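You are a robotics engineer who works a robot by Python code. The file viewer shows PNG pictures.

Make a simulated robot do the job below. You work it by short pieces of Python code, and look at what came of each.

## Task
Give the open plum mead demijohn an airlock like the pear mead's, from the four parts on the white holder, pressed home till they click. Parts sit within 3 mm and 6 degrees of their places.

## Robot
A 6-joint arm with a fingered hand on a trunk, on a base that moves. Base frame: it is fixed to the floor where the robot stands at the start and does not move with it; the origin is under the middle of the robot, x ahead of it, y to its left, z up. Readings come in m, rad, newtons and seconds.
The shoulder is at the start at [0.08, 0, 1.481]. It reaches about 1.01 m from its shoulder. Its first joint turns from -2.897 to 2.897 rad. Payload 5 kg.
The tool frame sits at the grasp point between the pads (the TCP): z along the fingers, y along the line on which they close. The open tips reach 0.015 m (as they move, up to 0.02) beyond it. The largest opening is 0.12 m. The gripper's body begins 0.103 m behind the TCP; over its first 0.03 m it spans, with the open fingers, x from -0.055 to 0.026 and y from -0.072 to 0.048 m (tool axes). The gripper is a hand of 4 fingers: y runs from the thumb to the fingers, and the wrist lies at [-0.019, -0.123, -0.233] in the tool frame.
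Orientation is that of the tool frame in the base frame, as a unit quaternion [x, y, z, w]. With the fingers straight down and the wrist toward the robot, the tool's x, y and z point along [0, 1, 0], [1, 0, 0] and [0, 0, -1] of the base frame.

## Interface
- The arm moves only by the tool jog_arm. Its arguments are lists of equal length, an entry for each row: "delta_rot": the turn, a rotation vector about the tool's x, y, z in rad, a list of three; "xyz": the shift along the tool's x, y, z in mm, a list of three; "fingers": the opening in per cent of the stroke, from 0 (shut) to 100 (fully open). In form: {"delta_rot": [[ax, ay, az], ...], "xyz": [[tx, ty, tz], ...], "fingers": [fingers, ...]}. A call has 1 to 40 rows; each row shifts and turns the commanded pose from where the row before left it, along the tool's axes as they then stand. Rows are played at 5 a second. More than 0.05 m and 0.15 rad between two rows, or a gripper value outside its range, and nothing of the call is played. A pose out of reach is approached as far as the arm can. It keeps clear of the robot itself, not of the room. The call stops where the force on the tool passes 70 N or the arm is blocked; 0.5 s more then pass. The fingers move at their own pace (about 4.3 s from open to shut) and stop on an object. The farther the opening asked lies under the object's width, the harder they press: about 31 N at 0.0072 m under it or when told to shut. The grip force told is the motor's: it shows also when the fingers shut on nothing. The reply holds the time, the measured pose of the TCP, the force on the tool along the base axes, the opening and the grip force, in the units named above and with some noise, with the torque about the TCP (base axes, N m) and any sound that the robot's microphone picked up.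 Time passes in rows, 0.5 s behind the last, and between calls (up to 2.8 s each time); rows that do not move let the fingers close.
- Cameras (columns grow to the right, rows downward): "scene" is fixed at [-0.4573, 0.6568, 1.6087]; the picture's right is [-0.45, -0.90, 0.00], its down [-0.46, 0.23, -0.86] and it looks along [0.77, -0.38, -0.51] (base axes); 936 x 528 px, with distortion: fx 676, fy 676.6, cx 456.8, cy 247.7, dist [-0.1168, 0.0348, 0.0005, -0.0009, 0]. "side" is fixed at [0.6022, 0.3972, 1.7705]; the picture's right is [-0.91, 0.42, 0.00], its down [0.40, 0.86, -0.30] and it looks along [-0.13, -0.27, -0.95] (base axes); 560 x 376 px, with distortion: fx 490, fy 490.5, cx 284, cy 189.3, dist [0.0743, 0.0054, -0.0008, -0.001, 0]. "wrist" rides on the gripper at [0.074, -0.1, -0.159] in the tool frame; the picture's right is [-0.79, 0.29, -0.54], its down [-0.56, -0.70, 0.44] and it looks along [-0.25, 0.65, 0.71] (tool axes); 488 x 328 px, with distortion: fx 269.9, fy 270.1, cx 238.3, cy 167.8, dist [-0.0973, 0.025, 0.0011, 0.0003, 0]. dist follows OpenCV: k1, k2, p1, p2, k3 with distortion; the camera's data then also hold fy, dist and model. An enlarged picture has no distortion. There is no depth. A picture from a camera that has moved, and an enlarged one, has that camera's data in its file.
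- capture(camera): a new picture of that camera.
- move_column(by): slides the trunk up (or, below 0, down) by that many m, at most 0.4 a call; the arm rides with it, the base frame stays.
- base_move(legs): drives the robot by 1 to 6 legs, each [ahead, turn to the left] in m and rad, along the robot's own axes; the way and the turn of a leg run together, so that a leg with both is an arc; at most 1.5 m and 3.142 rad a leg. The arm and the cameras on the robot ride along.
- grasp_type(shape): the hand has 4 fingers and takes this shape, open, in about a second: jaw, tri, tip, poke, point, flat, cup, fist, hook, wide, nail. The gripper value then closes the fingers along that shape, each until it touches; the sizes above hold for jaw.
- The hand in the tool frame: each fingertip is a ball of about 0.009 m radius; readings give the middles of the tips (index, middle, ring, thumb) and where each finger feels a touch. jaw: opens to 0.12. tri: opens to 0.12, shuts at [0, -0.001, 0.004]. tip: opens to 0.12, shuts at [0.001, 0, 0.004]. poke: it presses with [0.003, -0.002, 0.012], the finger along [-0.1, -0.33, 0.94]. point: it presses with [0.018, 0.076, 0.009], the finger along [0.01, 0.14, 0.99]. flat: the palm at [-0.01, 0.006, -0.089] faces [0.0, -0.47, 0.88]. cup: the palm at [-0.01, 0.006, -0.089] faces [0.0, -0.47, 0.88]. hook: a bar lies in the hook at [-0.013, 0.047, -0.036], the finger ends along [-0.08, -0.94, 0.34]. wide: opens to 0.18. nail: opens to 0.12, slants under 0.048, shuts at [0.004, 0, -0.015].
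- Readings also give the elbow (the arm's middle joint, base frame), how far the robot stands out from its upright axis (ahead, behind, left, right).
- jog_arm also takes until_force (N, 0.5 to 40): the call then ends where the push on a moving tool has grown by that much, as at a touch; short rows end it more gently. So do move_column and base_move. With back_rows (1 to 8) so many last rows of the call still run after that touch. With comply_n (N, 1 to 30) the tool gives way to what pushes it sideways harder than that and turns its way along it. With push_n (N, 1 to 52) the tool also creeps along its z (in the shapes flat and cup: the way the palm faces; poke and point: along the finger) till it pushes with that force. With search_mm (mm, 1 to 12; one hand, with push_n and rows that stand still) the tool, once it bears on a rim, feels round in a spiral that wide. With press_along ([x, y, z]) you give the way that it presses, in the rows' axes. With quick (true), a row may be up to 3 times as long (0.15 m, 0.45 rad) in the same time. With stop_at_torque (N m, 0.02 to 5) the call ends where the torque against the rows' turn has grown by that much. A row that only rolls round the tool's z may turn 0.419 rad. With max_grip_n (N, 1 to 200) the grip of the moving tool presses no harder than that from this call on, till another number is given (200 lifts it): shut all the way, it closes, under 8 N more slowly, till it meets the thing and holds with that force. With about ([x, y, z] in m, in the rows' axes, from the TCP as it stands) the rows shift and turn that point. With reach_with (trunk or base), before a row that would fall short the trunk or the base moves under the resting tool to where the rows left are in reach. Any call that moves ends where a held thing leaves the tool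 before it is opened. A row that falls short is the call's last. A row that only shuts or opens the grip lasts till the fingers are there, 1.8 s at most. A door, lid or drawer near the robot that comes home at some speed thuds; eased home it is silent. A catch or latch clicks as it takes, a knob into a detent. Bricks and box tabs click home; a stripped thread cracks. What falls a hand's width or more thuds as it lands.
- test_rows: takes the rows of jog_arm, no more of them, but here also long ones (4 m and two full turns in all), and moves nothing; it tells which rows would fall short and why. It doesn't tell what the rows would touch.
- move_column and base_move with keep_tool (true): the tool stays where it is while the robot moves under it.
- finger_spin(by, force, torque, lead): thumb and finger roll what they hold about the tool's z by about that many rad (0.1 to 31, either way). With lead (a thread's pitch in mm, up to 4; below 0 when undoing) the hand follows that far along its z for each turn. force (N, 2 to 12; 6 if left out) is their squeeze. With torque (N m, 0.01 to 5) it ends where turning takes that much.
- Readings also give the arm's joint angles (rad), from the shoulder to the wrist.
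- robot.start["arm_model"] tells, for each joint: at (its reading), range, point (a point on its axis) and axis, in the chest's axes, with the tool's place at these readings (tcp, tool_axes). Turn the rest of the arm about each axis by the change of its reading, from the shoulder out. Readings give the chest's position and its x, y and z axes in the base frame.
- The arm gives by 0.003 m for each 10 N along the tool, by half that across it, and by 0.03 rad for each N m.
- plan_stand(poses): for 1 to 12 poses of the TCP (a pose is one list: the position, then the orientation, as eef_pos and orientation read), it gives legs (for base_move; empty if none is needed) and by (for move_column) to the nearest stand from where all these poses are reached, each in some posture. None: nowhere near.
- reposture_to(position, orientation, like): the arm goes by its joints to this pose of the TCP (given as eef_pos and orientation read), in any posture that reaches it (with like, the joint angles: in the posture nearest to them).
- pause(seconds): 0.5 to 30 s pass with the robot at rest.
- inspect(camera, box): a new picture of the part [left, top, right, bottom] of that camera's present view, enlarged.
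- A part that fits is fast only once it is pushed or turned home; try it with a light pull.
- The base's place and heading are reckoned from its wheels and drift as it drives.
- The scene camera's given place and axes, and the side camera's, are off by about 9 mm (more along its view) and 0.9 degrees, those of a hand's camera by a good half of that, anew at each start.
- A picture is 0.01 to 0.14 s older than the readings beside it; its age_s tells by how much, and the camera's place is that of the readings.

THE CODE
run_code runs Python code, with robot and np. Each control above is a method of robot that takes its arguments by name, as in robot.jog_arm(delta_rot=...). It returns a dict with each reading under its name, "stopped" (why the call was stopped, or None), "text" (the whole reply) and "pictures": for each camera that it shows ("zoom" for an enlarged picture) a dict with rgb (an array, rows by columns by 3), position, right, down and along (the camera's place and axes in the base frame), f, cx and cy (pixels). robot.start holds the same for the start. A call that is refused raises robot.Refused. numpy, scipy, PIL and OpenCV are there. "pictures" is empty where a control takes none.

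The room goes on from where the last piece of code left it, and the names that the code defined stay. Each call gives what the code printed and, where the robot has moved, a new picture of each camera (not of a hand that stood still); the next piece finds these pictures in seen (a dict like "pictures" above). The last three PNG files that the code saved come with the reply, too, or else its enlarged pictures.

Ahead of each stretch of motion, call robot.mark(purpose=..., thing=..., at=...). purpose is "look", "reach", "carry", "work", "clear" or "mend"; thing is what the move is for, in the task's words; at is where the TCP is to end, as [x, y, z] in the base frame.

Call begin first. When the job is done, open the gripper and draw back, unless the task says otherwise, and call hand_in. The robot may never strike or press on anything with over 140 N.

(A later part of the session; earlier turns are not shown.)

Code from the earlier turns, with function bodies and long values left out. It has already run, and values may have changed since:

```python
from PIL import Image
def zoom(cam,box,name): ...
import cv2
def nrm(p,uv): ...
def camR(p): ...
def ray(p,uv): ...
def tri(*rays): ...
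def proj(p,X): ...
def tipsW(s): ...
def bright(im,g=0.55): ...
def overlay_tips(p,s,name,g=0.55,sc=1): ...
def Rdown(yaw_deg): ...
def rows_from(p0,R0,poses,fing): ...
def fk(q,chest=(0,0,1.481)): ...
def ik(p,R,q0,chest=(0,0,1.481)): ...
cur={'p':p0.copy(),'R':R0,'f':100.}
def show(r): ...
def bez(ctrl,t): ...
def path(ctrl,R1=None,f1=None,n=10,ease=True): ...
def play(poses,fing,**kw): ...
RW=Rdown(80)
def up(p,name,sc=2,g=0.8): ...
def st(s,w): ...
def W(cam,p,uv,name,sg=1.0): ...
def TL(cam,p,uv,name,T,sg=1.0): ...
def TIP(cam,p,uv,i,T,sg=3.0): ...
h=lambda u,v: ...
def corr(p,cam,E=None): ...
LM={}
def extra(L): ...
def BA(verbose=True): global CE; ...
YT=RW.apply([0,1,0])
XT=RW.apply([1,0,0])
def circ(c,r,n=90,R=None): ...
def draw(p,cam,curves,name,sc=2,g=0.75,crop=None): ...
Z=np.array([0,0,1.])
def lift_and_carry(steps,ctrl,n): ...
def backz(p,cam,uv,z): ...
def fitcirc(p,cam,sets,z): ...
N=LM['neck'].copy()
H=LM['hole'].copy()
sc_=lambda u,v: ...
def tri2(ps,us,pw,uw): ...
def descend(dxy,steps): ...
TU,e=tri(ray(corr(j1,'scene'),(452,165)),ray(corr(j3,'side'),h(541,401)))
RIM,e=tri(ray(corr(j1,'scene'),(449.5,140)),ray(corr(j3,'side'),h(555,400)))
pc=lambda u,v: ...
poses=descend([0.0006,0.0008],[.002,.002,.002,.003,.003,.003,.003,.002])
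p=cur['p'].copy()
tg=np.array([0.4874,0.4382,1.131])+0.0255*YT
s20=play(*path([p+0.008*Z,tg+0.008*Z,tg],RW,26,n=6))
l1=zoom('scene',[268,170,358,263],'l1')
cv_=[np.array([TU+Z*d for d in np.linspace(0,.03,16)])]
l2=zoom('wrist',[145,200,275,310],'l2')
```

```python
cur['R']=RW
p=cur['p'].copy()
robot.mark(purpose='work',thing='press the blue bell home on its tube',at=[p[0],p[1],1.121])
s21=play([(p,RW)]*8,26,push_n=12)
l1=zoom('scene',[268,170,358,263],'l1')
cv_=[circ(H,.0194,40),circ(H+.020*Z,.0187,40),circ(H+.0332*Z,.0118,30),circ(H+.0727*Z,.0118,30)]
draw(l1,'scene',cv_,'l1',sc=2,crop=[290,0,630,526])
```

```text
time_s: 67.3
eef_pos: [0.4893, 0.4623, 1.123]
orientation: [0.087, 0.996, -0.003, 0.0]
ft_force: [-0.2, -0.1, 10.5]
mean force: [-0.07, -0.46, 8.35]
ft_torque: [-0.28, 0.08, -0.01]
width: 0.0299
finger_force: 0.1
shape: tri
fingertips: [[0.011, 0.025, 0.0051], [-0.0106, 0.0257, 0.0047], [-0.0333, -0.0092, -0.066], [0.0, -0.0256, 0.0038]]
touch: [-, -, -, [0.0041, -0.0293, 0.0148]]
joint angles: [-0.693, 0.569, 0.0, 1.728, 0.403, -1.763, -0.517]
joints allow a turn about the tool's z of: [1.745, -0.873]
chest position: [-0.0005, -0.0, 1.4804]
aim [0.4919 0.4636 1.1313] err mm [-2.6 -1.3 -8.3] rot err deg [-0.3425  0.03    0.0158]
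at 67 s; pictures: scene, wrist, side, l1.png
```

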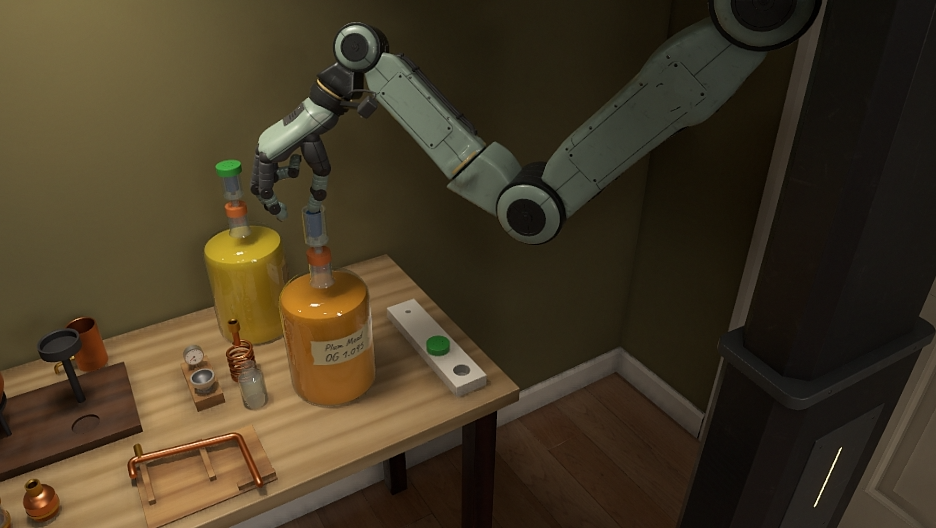

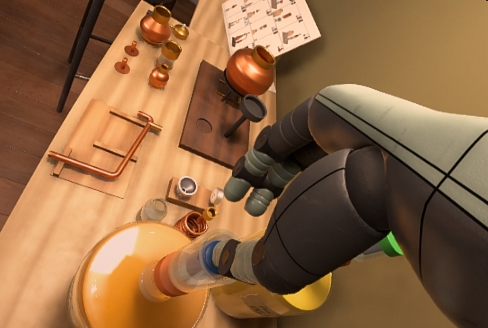

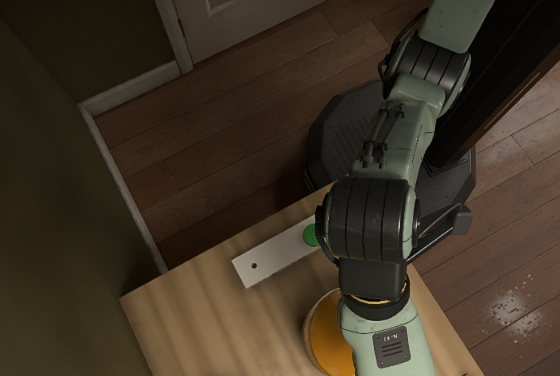

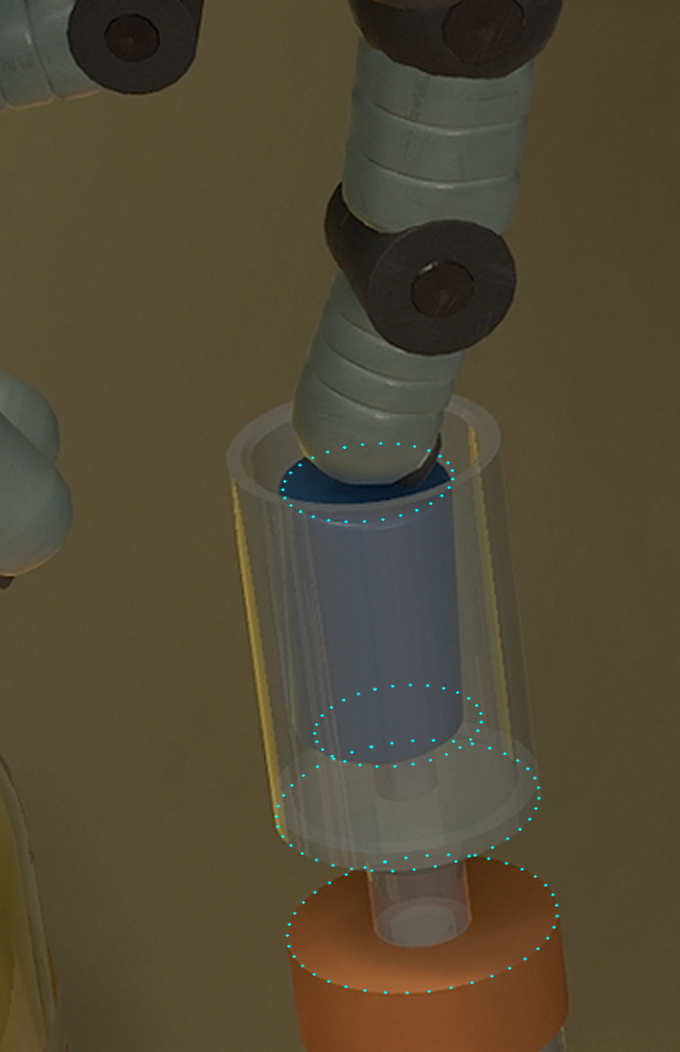

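```python
cur['R']=RW
p=cur['p'].copy();d=np.array([0.0043,0.0027,0])
robot.mark(purpose='work',thing='press the blue bell home on its tube, at its centre',at=[p[0]+d[0],p[1]+d[1],1.123])
r=play([(p+.003*Z,RW),(p+.006*Z,RW),(p+.0085*Z+.2*d,RW),(p+.009*Z+.7*d,RW),(p+.009*Z+d,RW)],26)
l0=zoom('scene',[268,170,358,263],'l0');draw(l0,'scene',cv_,'l0',sc=2,crop=[290,100,630,526])
cur['R']=RW
s22=play([(cur['p'].copy(),RW)]*8,26,push_n=15)
l1=zoom('scene',[268,170,358,263],'l1');draw(l1,'scene',cv_,'l1',sc=2,crop=[290,100,630,526])
l2=zoom('wrist',[145,200,275,310],'l2');draw(l2,'wrist',cv_,'l2')
```

```text
time_s: 68.7
eef_pos: [0.4969, 0.4657, 1.1245]
orientation: [0.087, 0.996, -0.003, 0.0]
ft_force: [0.0, -0.5, -0.2]
ft_torque: [-0.03, -0.03, 0.01]
width: 0.0291
finger_force: 0.1
shape: tri
fingertips: [[0.011, 0.025, 0.0051], [-0.0106, 0.0257, 0.0047], [-0.0333, -0.0092, -0.066], [0.0001, -0.0264, 0.0041]]
joint angles: [-0.691, 0.583, 0.0, 1.712, 0.405, -1.763, -0.518]
joints allow a turn about the tool's z of: [1.745, -0.873]
chest position: [0.0006, 0.0005, 1.4805]
aim [0.4936 0.465  1.132 ] err mm [ 3.3  0.7 -7.5] rot err deg [-0.3425  0.03    0.0158]
time_s: 70.7
eef_pos: [0.496, 0.4656, 1.1222]
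orientation: [0.087, 0.996, -0.003, -0.001]
ft_force: [0.7, -0.2, 15.0]
mean force: [0.46, -0.61, 13.25]
ft_torque: [-0.4, 0.12, 0.04]
width: 0.0321
finger_force: 0.1
shape: tri
fingertips: [[0.011, 0.025, 0.0051], [-0.0106, 0.0257, 0.0047], [-0.0333, -0.0092, -0.066], [0.0007, -0.026, 0.003]]
touch: [-, -, -, [0.0046, -0.0297, 0.0149]]
joint angles: [-0.691, 0.581, 0.0, 1.702, 0.403, -1.754, -0.522]
joints allow a turn about the tool's z of: [1.745, -0.873]
chest position: [-0.0014, -0.0011, 1.4815]
aim [0.4969 0.4657 1.1245] err mm [-0.9 -0.1 -2.3] rot err deg [-0.3325  0.1441  0.0158]
at 71 s; pictures: scene, wrist, side, l0.png, l1.png, l2.png
```

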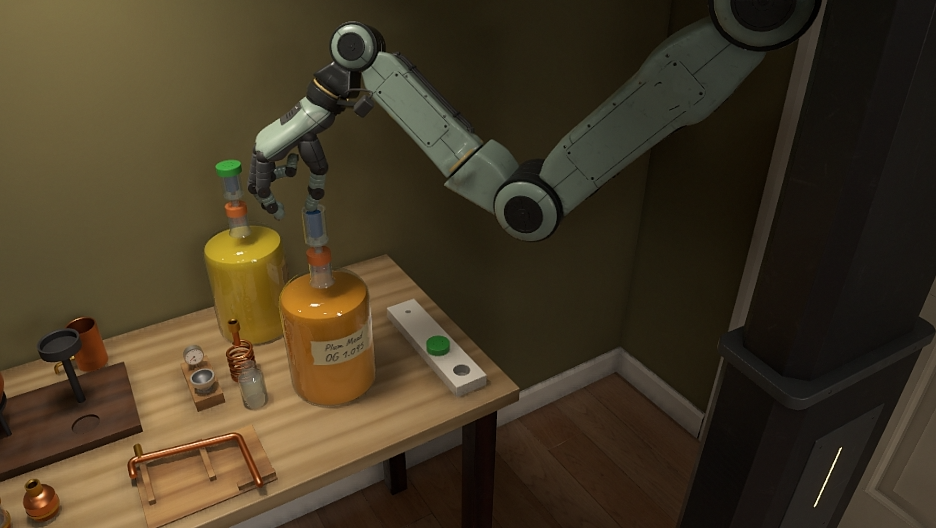

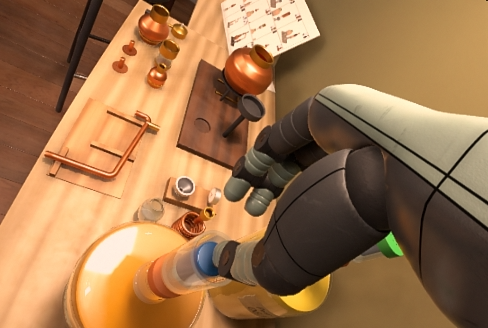

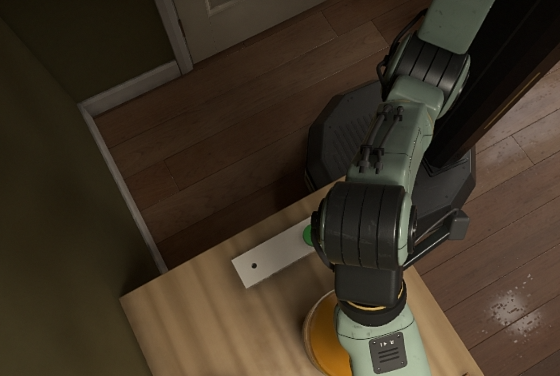

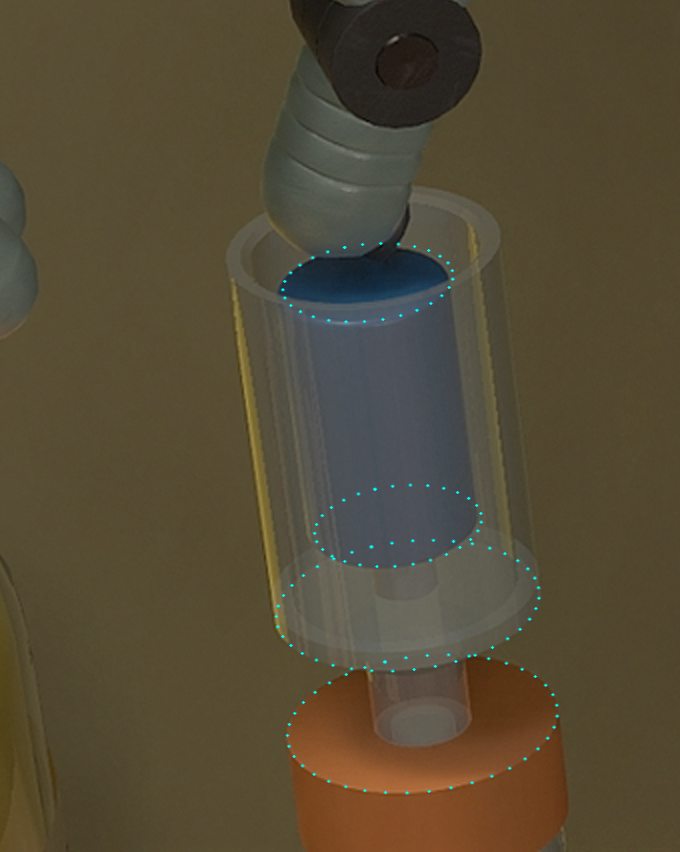

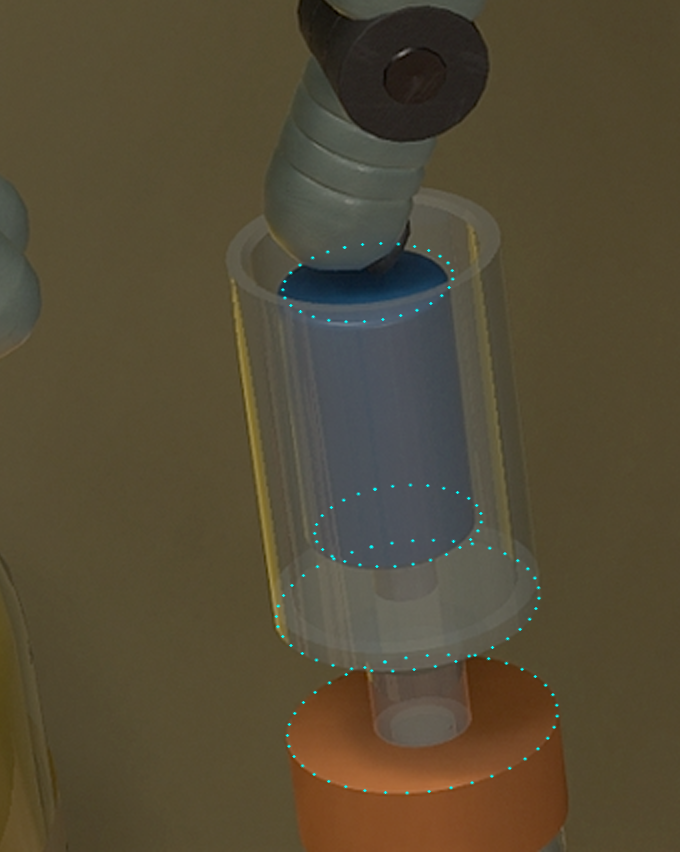

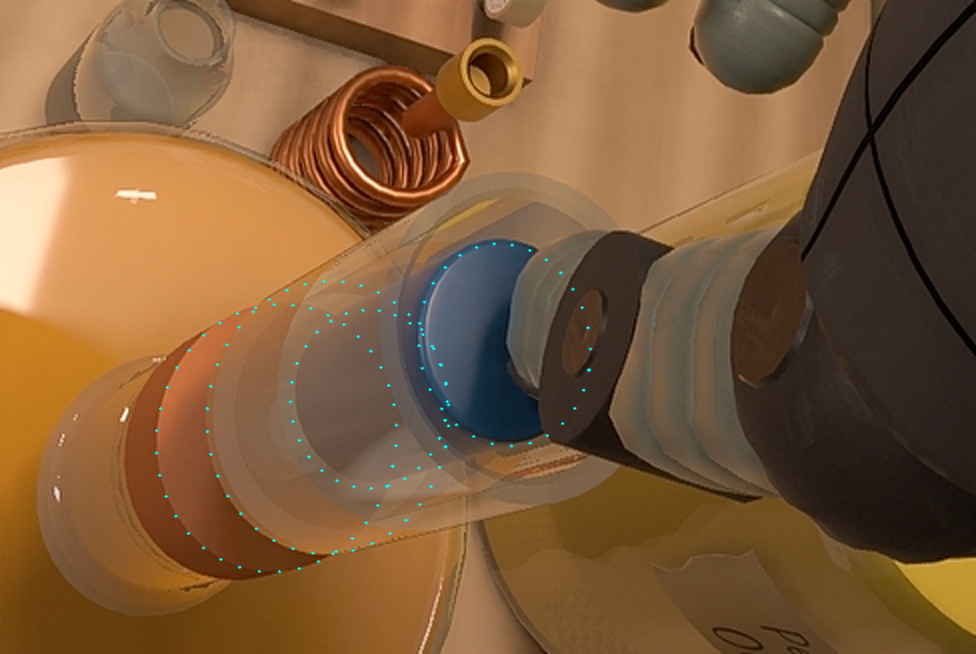

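```python
cur['R']=RW
p=cur['p'].copy()
robot.mark(purpose='clear',thing='blue bell',at=(p+0.02*Z).tolist())
r=play([(p+Z*d,RW) for d in (.004,.008,.012,.02,.03)],26)
cur['R']=RW;p=cur['p'].copy()
end=np.r_[LM['cap'][:2]+[-0.0003,-0.0005],0.835]
poses,f=path([(p[0],p[1],1.20),(end[0],end[1]+0.01,1.20),(end[0],end[1],1.05),end],RW,54,n=18)
for q,_ in poses: print(q.round(3),round(np.linalg.norm((q-N)[:2]),3),end=' | ')
robot.mark(purpose='reach',thing='green cap on the white holder',at=end.tolist())
s23=play(poses,f)
m1=zoom('scene',[268,170,358,263],'m1');draw(m1,'scene',cv_,'m1',sc=2,crop=[290,100,630,526])
m2=zoom('wrist',[140,190,270,300],'m2');up(m2,'m2')
m3=zoom('side',[330,300,420,362],'m3');draw(m3,'side',[circ(RIM,.0187,40),circ(H+.0727*Z,.0118,30)],'m3')
T23=st(s23,m2)
```

```text
time_s: 72.2
eef_pos: [0.4966, 0.4662, 1.1439]
orientation: [0.087, 0.996, -0.003, -0.001]
ft_force: [0.2, 0.3, 0.1]
ft_torque: [-0.02, 0.05, 0.03]
width: 0.0289
finger_force: 0.1
shape: tri
fingertips: [[0.011, 0.025, 0.0051], [-0.0106, 0.0257, 0.0047], [-0.0333, -0.0092, -0.066], [-0.0006, -0.0258, 0.0033]]
joint angles: [-0.693, 0.614, 0.0, 1.721, 0.408, -1.799, -0.501]
joints allow a turn about the tool's z of: [1.745, -0.698]
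chest position: [-0.0002, 0.0012, 1.4809]
aim [0.496  0.4656 1.1522] err mm [ 0.6  0.6 -8.3] rot err deg [-0.3325  0.1441  0.0158]
[0.496 0.462 1.156] 0.026 | [0.493 0.448 1.166] 0.012 | [0.489 0.427 1.173] 0.011 | [0.484 0.401 1.173] 0.037 | [0.478 0.373 1.168] 0.066 | [0.472 0.343 1.156] 0.096 | [0.467 0.315 1.137] 0.124 | [0.462 0.292 1.111] 0.149 | [0.459 0.273 1.079] 0.167 | [0.456 0.26  1.045] 0.181 | [0.455 0.252 1.011] 0.189 | [0.454 0.246 0.977] 0.195 | [0.453 0.243 0.944] 0.198 | [0.453 0.241 0.914] 0.2 | [0.453 0.241 0.888] 0.2 | [0.453 0.24  0.865] 0.201 | [0.453 0.24  0.848] 0.201 | [0.453 0.24  0.835] 0.201 | time_s: 76.1
eef_pos: [0.4516, 0.2396, 0.8347]
orientation: [0.087, 0.996, -0.002, 0.0]
ft_force: [0.0, 0.3, -0.2]
ft_torque: [-0.03, -0.02, -0.01]
width: 0.0638
finger_force: 0.1
shape: tri
fingertips: [[0.0111, 0.0405, 0.0057], [-0.0113, 0.0405, 0.0047], [-0.0333, -0.0092, -0.066], [-0.0003, -0.0413, 0.0025]]
joint angles: [-0.302, 0.014, 0.0, 1.651, 0.574, -1.372, -1.126]
joints allow a turn about the tool's z of: [2.793, -1.571]
chest position: [-0.0003, 0.001, 1.481]
aim [0.4528 0.2401 0.835 ] err mm [-1.2259 -0.5294 -0.3   ] rot err deg [-0.2284  0.02    0.0158]
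at 76 s; pictures: scene, wrist, side, m1.png, m2.png, m3.png
```

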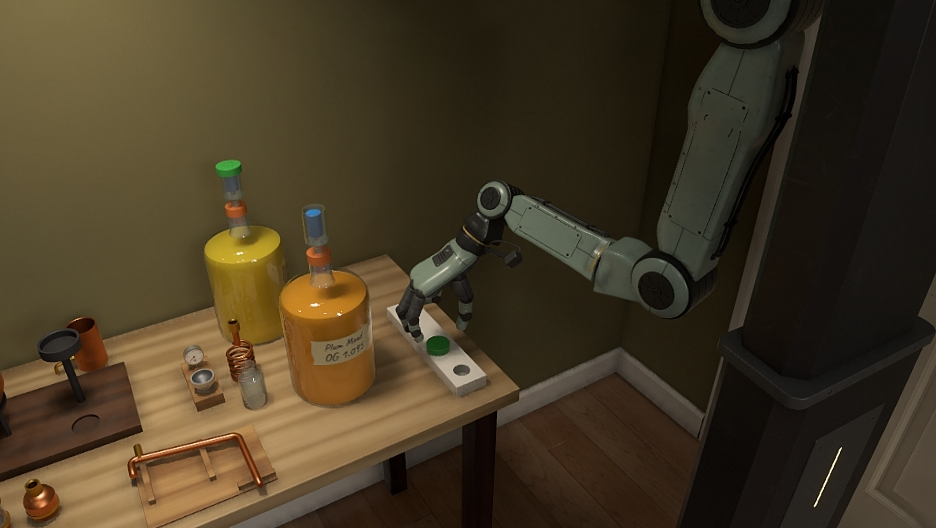

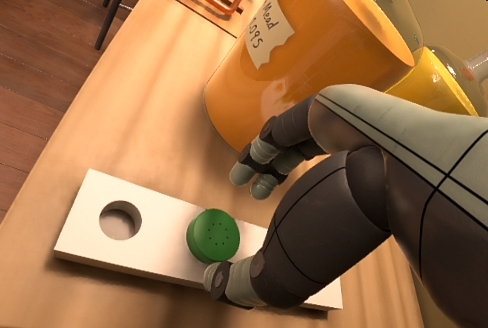

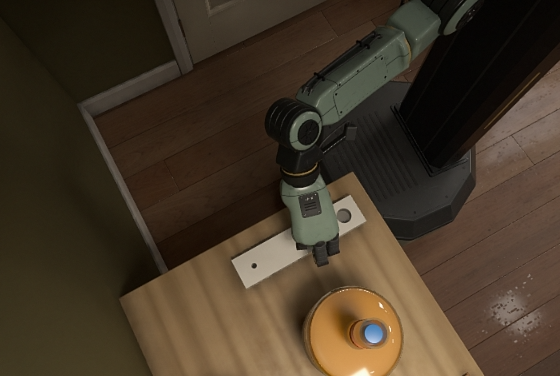

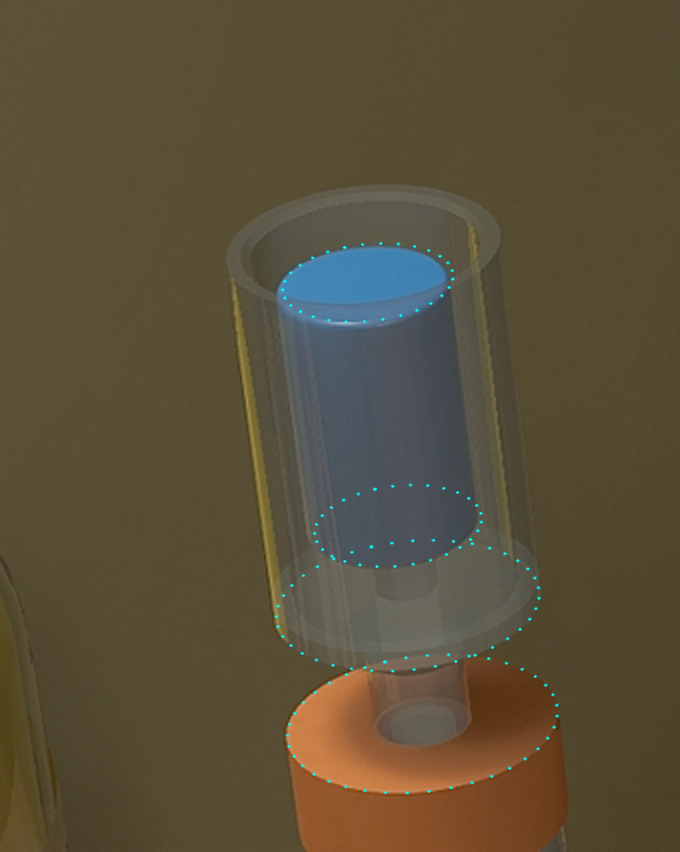

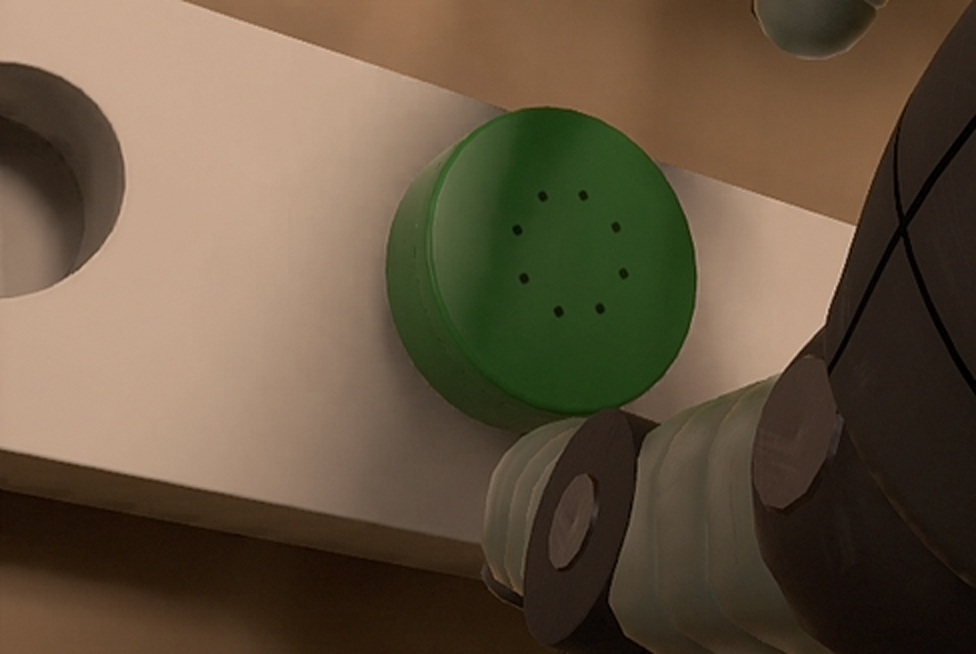

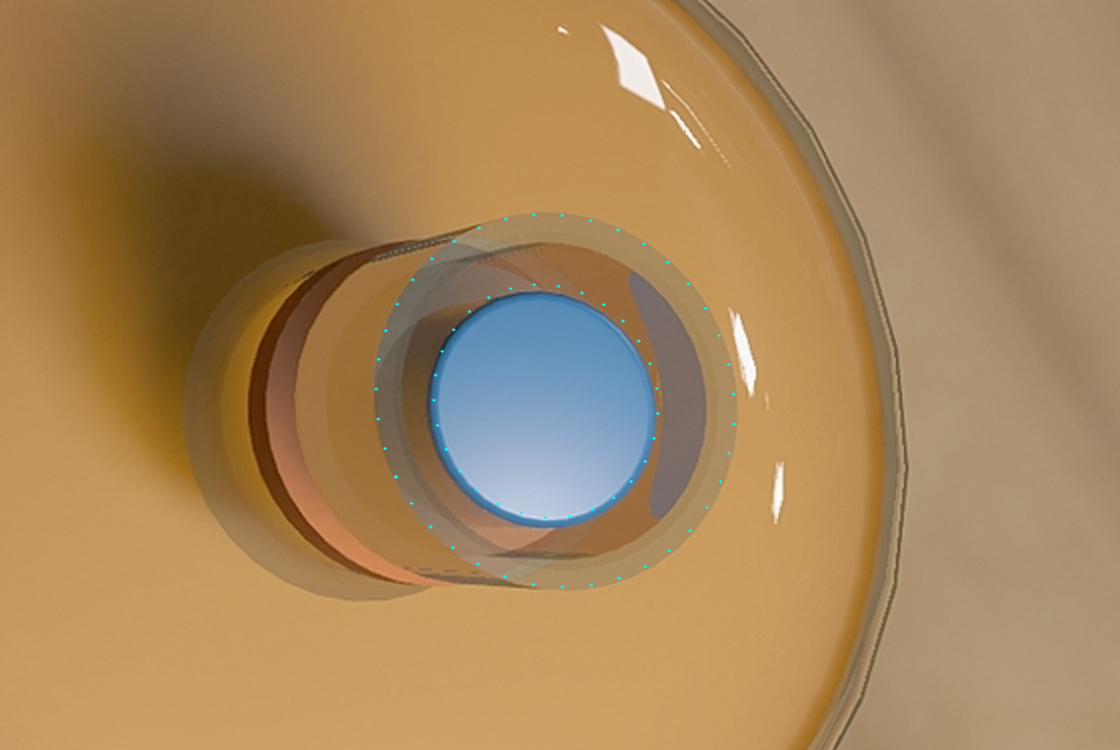

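```python
cp=backz(m2,'wrist',h(570.5,252),LM['cap'][2]);print('cap',cp,T23['R'].inv().apply(cp-T23['p']))
cur['R']=RW
g=cp+0.0003*XT-0.0008*YT;g[2]=0.806
robot.mark(purpose='reach',thing='green cap on the white holder',at=[g[0],g[1],0.7995])
poses,f=path([g+0.015*Z,g],RW,48,n=6,ease=False)
poses+=[(g-Z*d,RW) for d in (.003,.005,.0062,.007)];f+=[48]*4
s24=play(poses,f,until_force=2.5)
n1=zoom('scene',[393,300,483,380],'n1')
n2=zoom('wrist',[175,165,305,275],'n2');up(n2,'n2')
T24=st(s24,n2)
```

```text
cap [0.4537 0.2406 0.799 ] [-0.0018  0.0014  0.0357]
time_s: 78.5
eef_pos: [0.4527, 0.2401, 0.7981]
orientation: [0.087, 0.996, -0.002, 0.001]
ft_force: [0.2, 0.1, -0.1]
ft_torque: [0.0, -0.02, 0.02]
width: 0.0574
finger_force: 0.0
shape: tri
fingertips: [[0.0114, 0.0381, 0.0051], [-0.0113, 0.037, 0.0043], [-0.0326, -0.0084, -0.0654], [-0.0002, -0.0398, 0.0046]]
joint angles: [-0.305, 0.024, 0.0, 1.538, 0.588, -1.281, -1.183]
joints allow a turn about the tool's z of: [3.665, -2.094]
chest position: [-0.0003, 0.0009, 1.4809]
aim [0.4532 0.2399 0.799 ] err mm [-0.5476  0.2277 -0.9   ] rot err deg [-0.2383 -0.0942  0.0158]
at 79 s; pictures: scene, wrist, side, n1.png, n2.png
```

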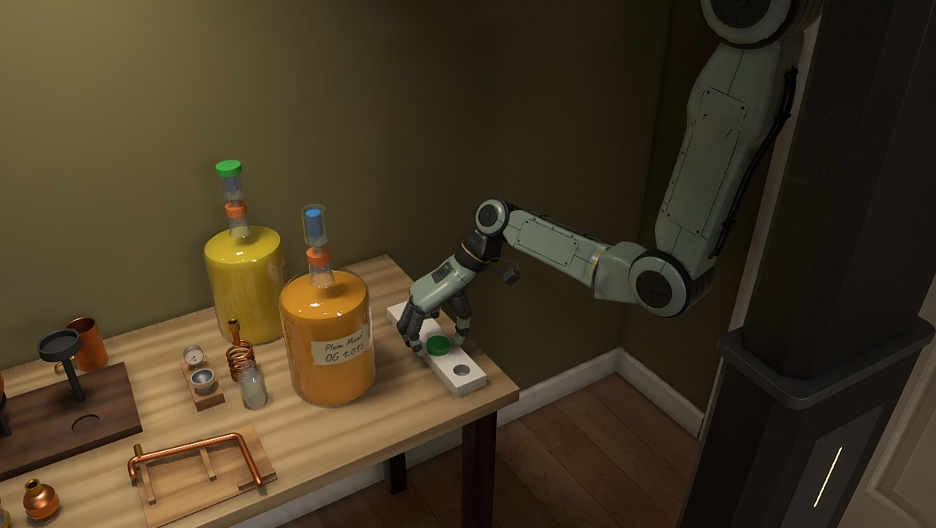

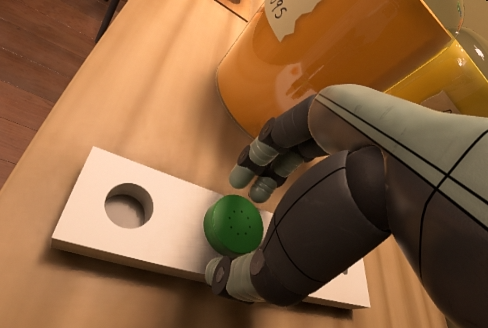

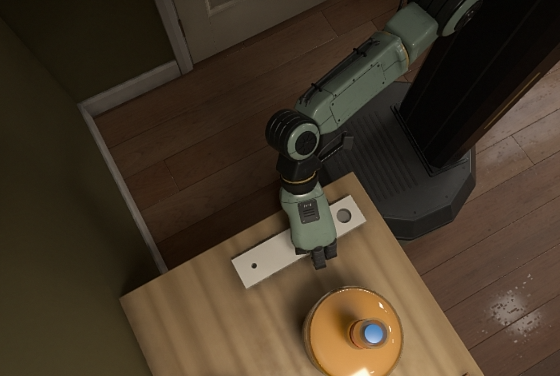

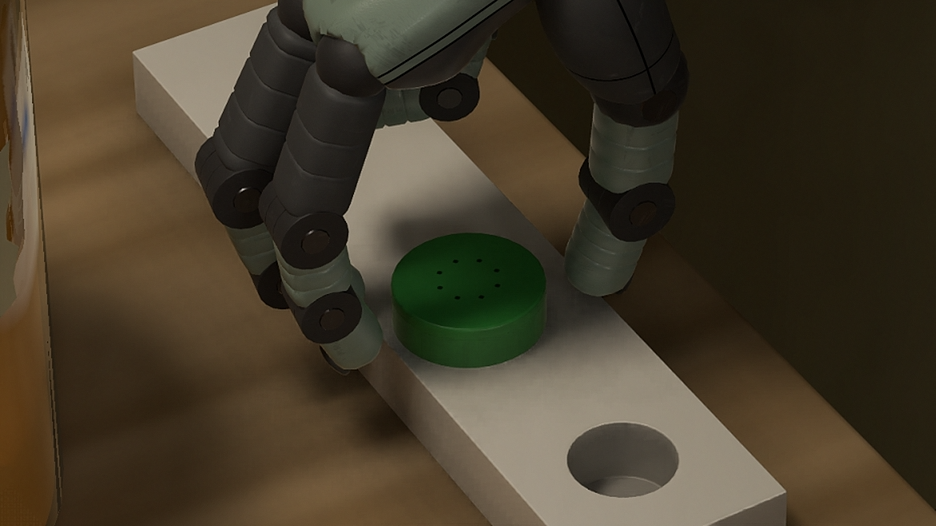

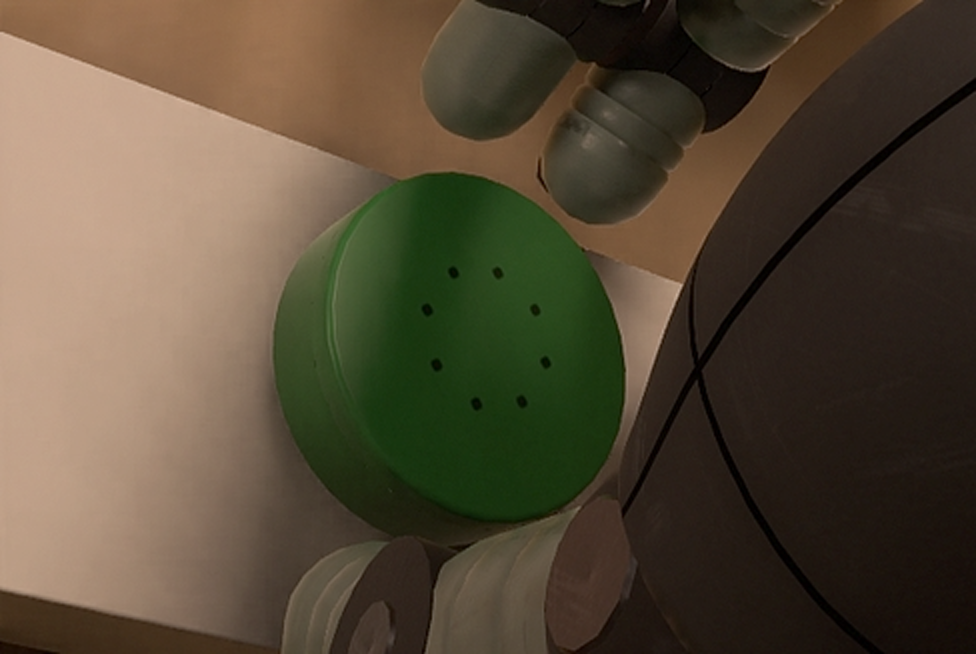

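```python
cur['R']=RW
g=cur['p']+0.0015*Z
s25=play([(g,RW)]*6,[48,48,44,22,22,22],max_grip_n=14)
n1=zoom('scene',[393,300,483,380],'n1')
n2=zoom('wrist',[175,165,305,275],'n2');up(n2,'n2')
```

```text
time_s: 81.0
eef_pos: [0.4522, 0.2392, 0.8005]
orientation: [0.087, 0.996, -0.002, 0.001]
ft_force: [-1.1, 0.0, 0.6]
mean force: [-0.15, -0.09, 0.09]
ft_torque: [0.03, 0.02, -0.01]
width: 0.0393
finger_force: 14.3
shape: tri
fingertips: [[0.0101, 0.0278, 0.0042], [-0.0108, 0.0279, 0.0049], [-0.0325, -0.008, -0.0748], [-0.0004, -0.0279, 0.0028]]
touch: [[0.0092, 0.0223, 0.0041], [-0.0085, 0.0229, 0.0058], -, [0.0006, -0.0201, 0.0031]]
joint angles: [-0.302, 0.024, 0.0, 1.541, 0.588, -1.286, -1.183]
joints allow a turn about the tool's z of: [3.665, -2.094]
chest position: [-0.0003, 0.001, 1.4809]
aim [0.4527 0.2401 0.7996] err mm [-0.5 -0.9  0.9] rot err deg [-0.2383 -0.0942  0.0158]
at 81 s; pictures: scene, wrist, side, n1.png, n2.png
```

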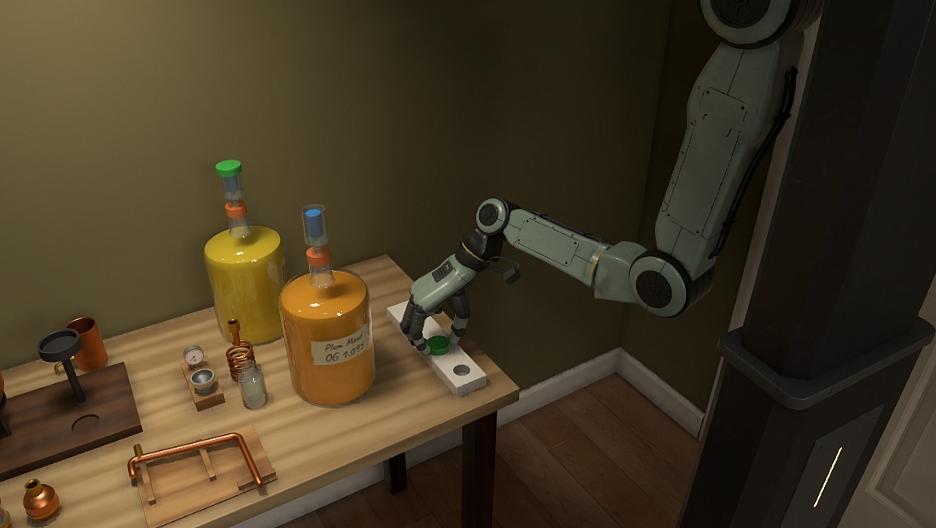

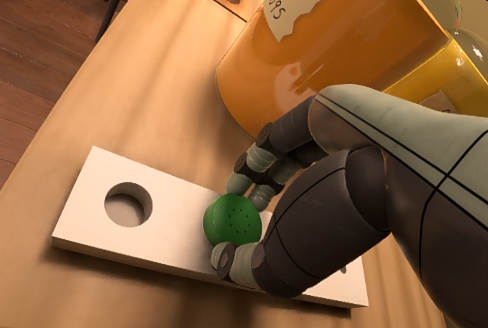

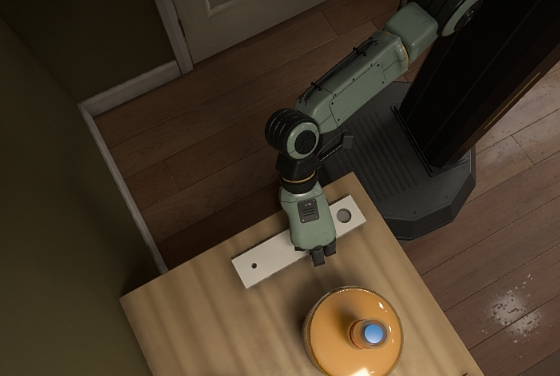

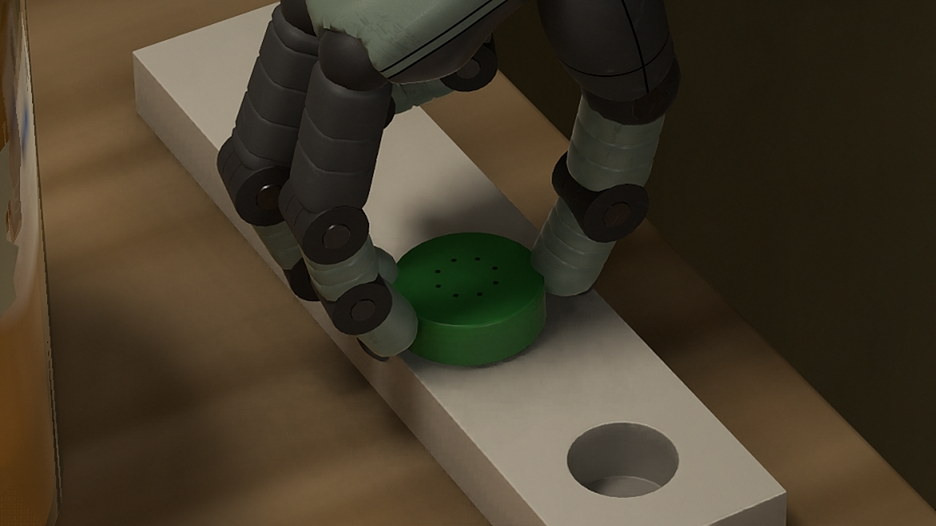

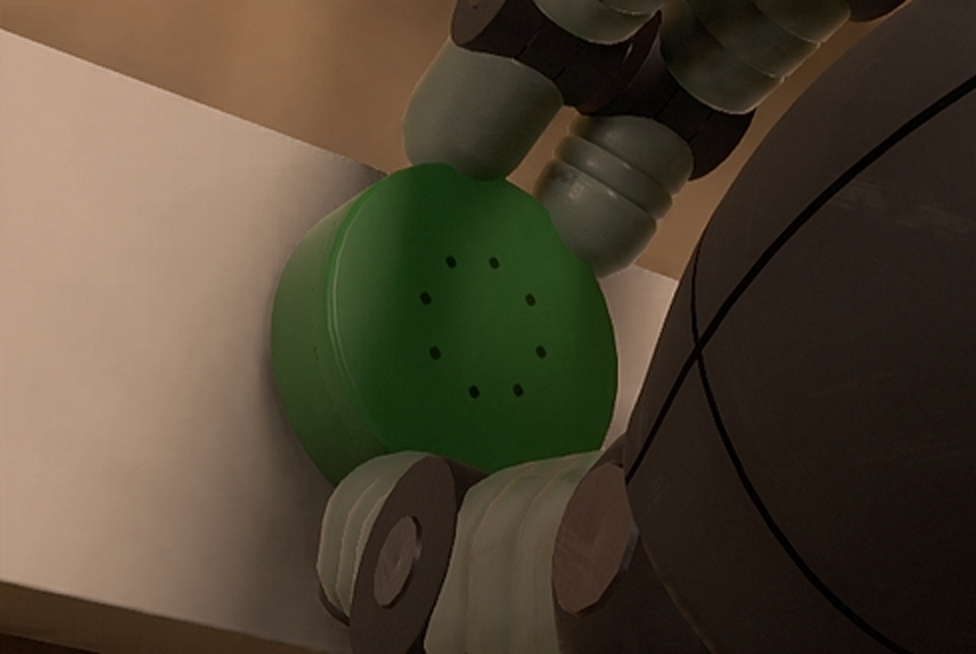

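```python
cur['R']=RW
p=cur['p'].copy()
end=np.array([0.4858,0.4366,1.142])
poses=lift_and_carry([.004,.008,.012],[(p[0],p[1],1.11),(0.458,0.29,1.195),(end[0],end[1],1.19),end],20)
for q,_ in poses: print(q.round(3),round(np.linalg.norm((q-N)[:2]),3),end=' | ')
t=robot.test_rows(**rows_from(cur['p'],RW,poses,22))['text'];print(t)
assert t.startswith('every row')
robot.mark(purpose='carry',thing='green cap to the top of the airlock body',at=end.tolist())
s26=play(poses,22)
o1=zoom('scene',[268,170,358,263],'o1')
Image.fromarray(cv2.resize(bright(o1['rgb'][:,290:630],0.7),None,fx=2,fy=2,interpolation=cv2.INTER_CUBIC)).save('o1.png')
o2=zoom('wrist',[145,180,275,290],'o2');up(o2,'o2')
T26=st(s26,o2)
```

```text
[0.452 0.239 0.804] 0.202 | [0.452 0.239 0.812] 0.202 | [0.452 0.239 0.824] 0.202 | [0.452 0.239 0.835] 0.202 | [0.452 0.239 0.85 ] 0.202 | [0.452 0.24  0.869] 0.201 | [0.452 0.24  0.89 ] 0.201 | [0.453 0.242 0.915] 0.199 | [0.453 0.244 0.942] 0.197 | [0.453 0.247 0.971] 0.194 | [0.454 0.251 1.001] 0.19 | [0.455 0.257 1.031] 0.184 | [0.456 0.266 1.062] 0.175 | [0.458 0.278 1.091] 0.163 | [0.46  0.294 1.118] 0.147 | [0.464 0.313 1.14 ] 0.127 | [0.468 0.337 1.157] 0.103 | [0.472 0.361 1.167] 0.078 | [0.476 0.385 1.171] 0.054 | [0.48  0.406 1.169] 0.032 | [0.483 0.423 1.162] 0.015 | [0.485 0.434 1.152] 0.004 | [0.486 0.437 1.142] 0.002 | would fall short: row 16 (row 16: joint 5 at its end (1 is at the shoulder); short by 0.011 m and 0.0 rad; another posture of the arm reaches the last pose; with reach_with the robot looks for a place from which the rows are in reach)
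fingertips at the last pose, as now bent (base frame): [[0.481, 0.466, 1.139], [0.503, 0.463, 1.138], [0.518, 0.424, 1.218], [0.482, 0.409, 1.14]]
Traceback (most recent call last):
  File "code44", line 8, in <module>
    assert t.startswith('every row')
           ~~~~~~~~~~~~^^^^^^^^^^^^^
AssertionError
at 81 s; pictures: scene, wrist, side
```

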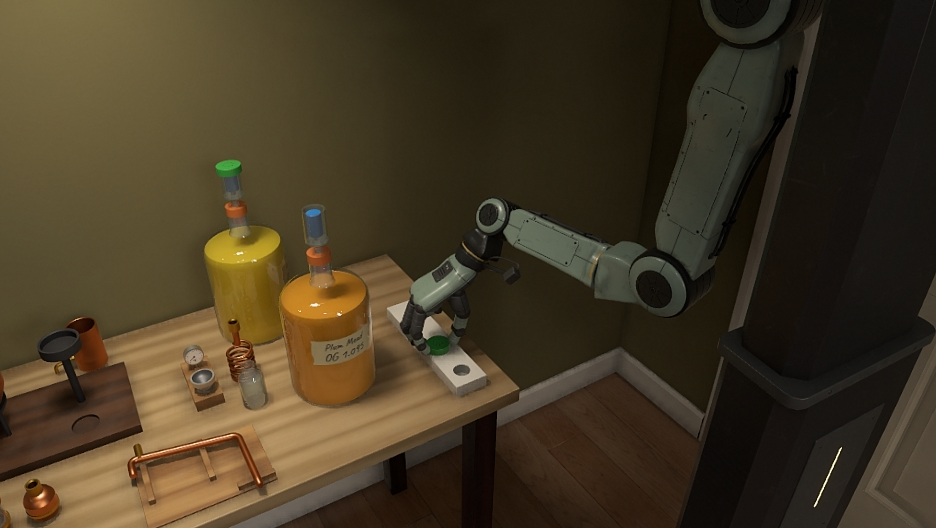

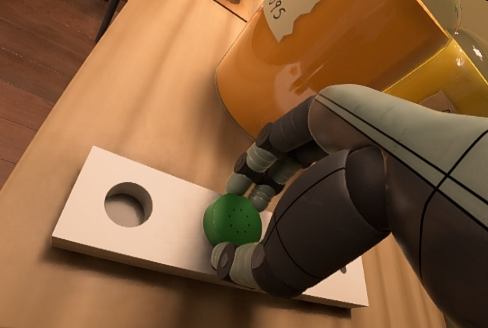

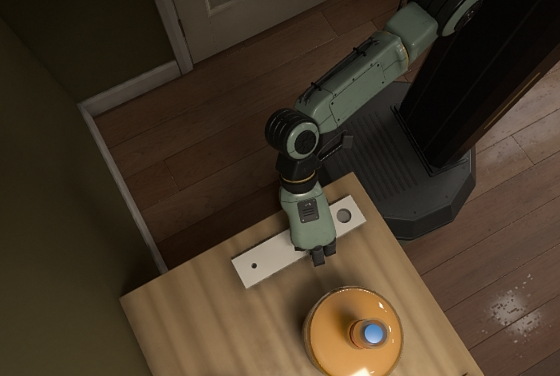

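```python
cur['R']=RW
p=cur['p'].copy()
poses=lift_and_carry([.004,.008,.012],[(p[0]+0.01,p[1],1.08),(0.505,0.305,1.18),(end[0]+0.002,end[1],1.178),end],20)
for q,_ in poses: print(q.round(3),round(np.linalg.norm((q-N)[:2]),3),end=' | ')
t=robot.test_rows(**rows_from(cur['p'],RW,poses,22))['text'];print(t)
assert t.startswith('every row')
robot.mark(purpose='carry',thing='green cap to the top of the airlock body',at=end.tolist())
s26=play(poses,22)
o1=zoom('scene',[268,170,358,263],'o1')
Image.fromarray(cv2.resize(bright(o1['rgb'][:,290:630],0.7),None,fx=2,fy=2,interpolation=cv2.INTER_CUBIC)).save('o1.png')
o2=zoom('wrist',[145,180,275,290],'o2');up(o2,'o2')
T26=st(s26,o2)
```

```text
[0.452 0.239 0.804] 0.202 | [0.452 0.239 0.812] 0.202 | [0.452 0.239 0.824] 0.202 | [0.453 0.239 0.835] 0.202 | [0.453 0.239 0.849] 0.201 | [0.454 0.24  0.866] 0.201 | [0.456 0.241 0.887] 0.2 | [0.457 0.243 0.911] 0.198 | [0.459 0.245 0.936] 0.195 | [0.462 0.249 0.963] 0.191 | [0.465 0.254 0.991] 0.185 | [0.469 0.262 1.02 ] 0.178 | [0.473 0.271 1.048] 0.168 | [0.477 0.284 1.075] 0.155 | [0.481 0.299 1.1  ] 0.139 | [0.484 0.317 1.122] 0.121 | [0.487 0.338 1.14 ] 0.1 | [0.489 0.361 1.152] 0.078 | [0.49  0.383 1.159] 0.055 | [0.489 0.404 1.161] 0.035 | [0.488 0.421 1.158] 0.017 | [0.487 0.433 1.151] 0.005 | [0.486 0.437 1.142] 0.002 | every row is in reach
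fingertips at the last pose, as now bent (base frame): [[0.481, 0.466, 1.139], [0.502, 0.463, 1.138], [0.518, 0.424, 1.218], [0.482, 0.409, 1.14]]
time_s: 86.1
eef_pos: [0.4864, 0.4364, 1.1426]
orientation: [0.087, 0.996, -0.001, -0.003]
ft_force: [1.5, 0.0, 0.2]
ft_torque: [-0.02, -0.03, -0.01]
width: 0.0393
finger_force: 14.0
shape: tri
fingertips: [[0.0101, 0.0278, 0.0042], [-0.0108, 0.0279, 0.0049], [-0.0326, -0.0053, -0.0779], [-0.0004, -0.0279, 0.0028]]
touch: [[0.0093, 0.0216, 0.0036], [-0.0081, 0.0234, 0.0062], -, [0.0003, -0.02, 0.0026]]
joint angles: [-0.656, 0.56, 0.0, 1.82, 0.438, -1.85, -0.501]
joints allow a turn about the tool's z of: [1.571, -0.524]
chest position: [-0.0002, 0.001, 1.4809]
aim [0.4858 0.4366 1.142 ] err mm [ 0.6 -0.2  0.6] rot err deg [-0.0842  0.3525  0.0158]
at 86 s; pictures: scene, wrist, side, o1.png, o2.png
```

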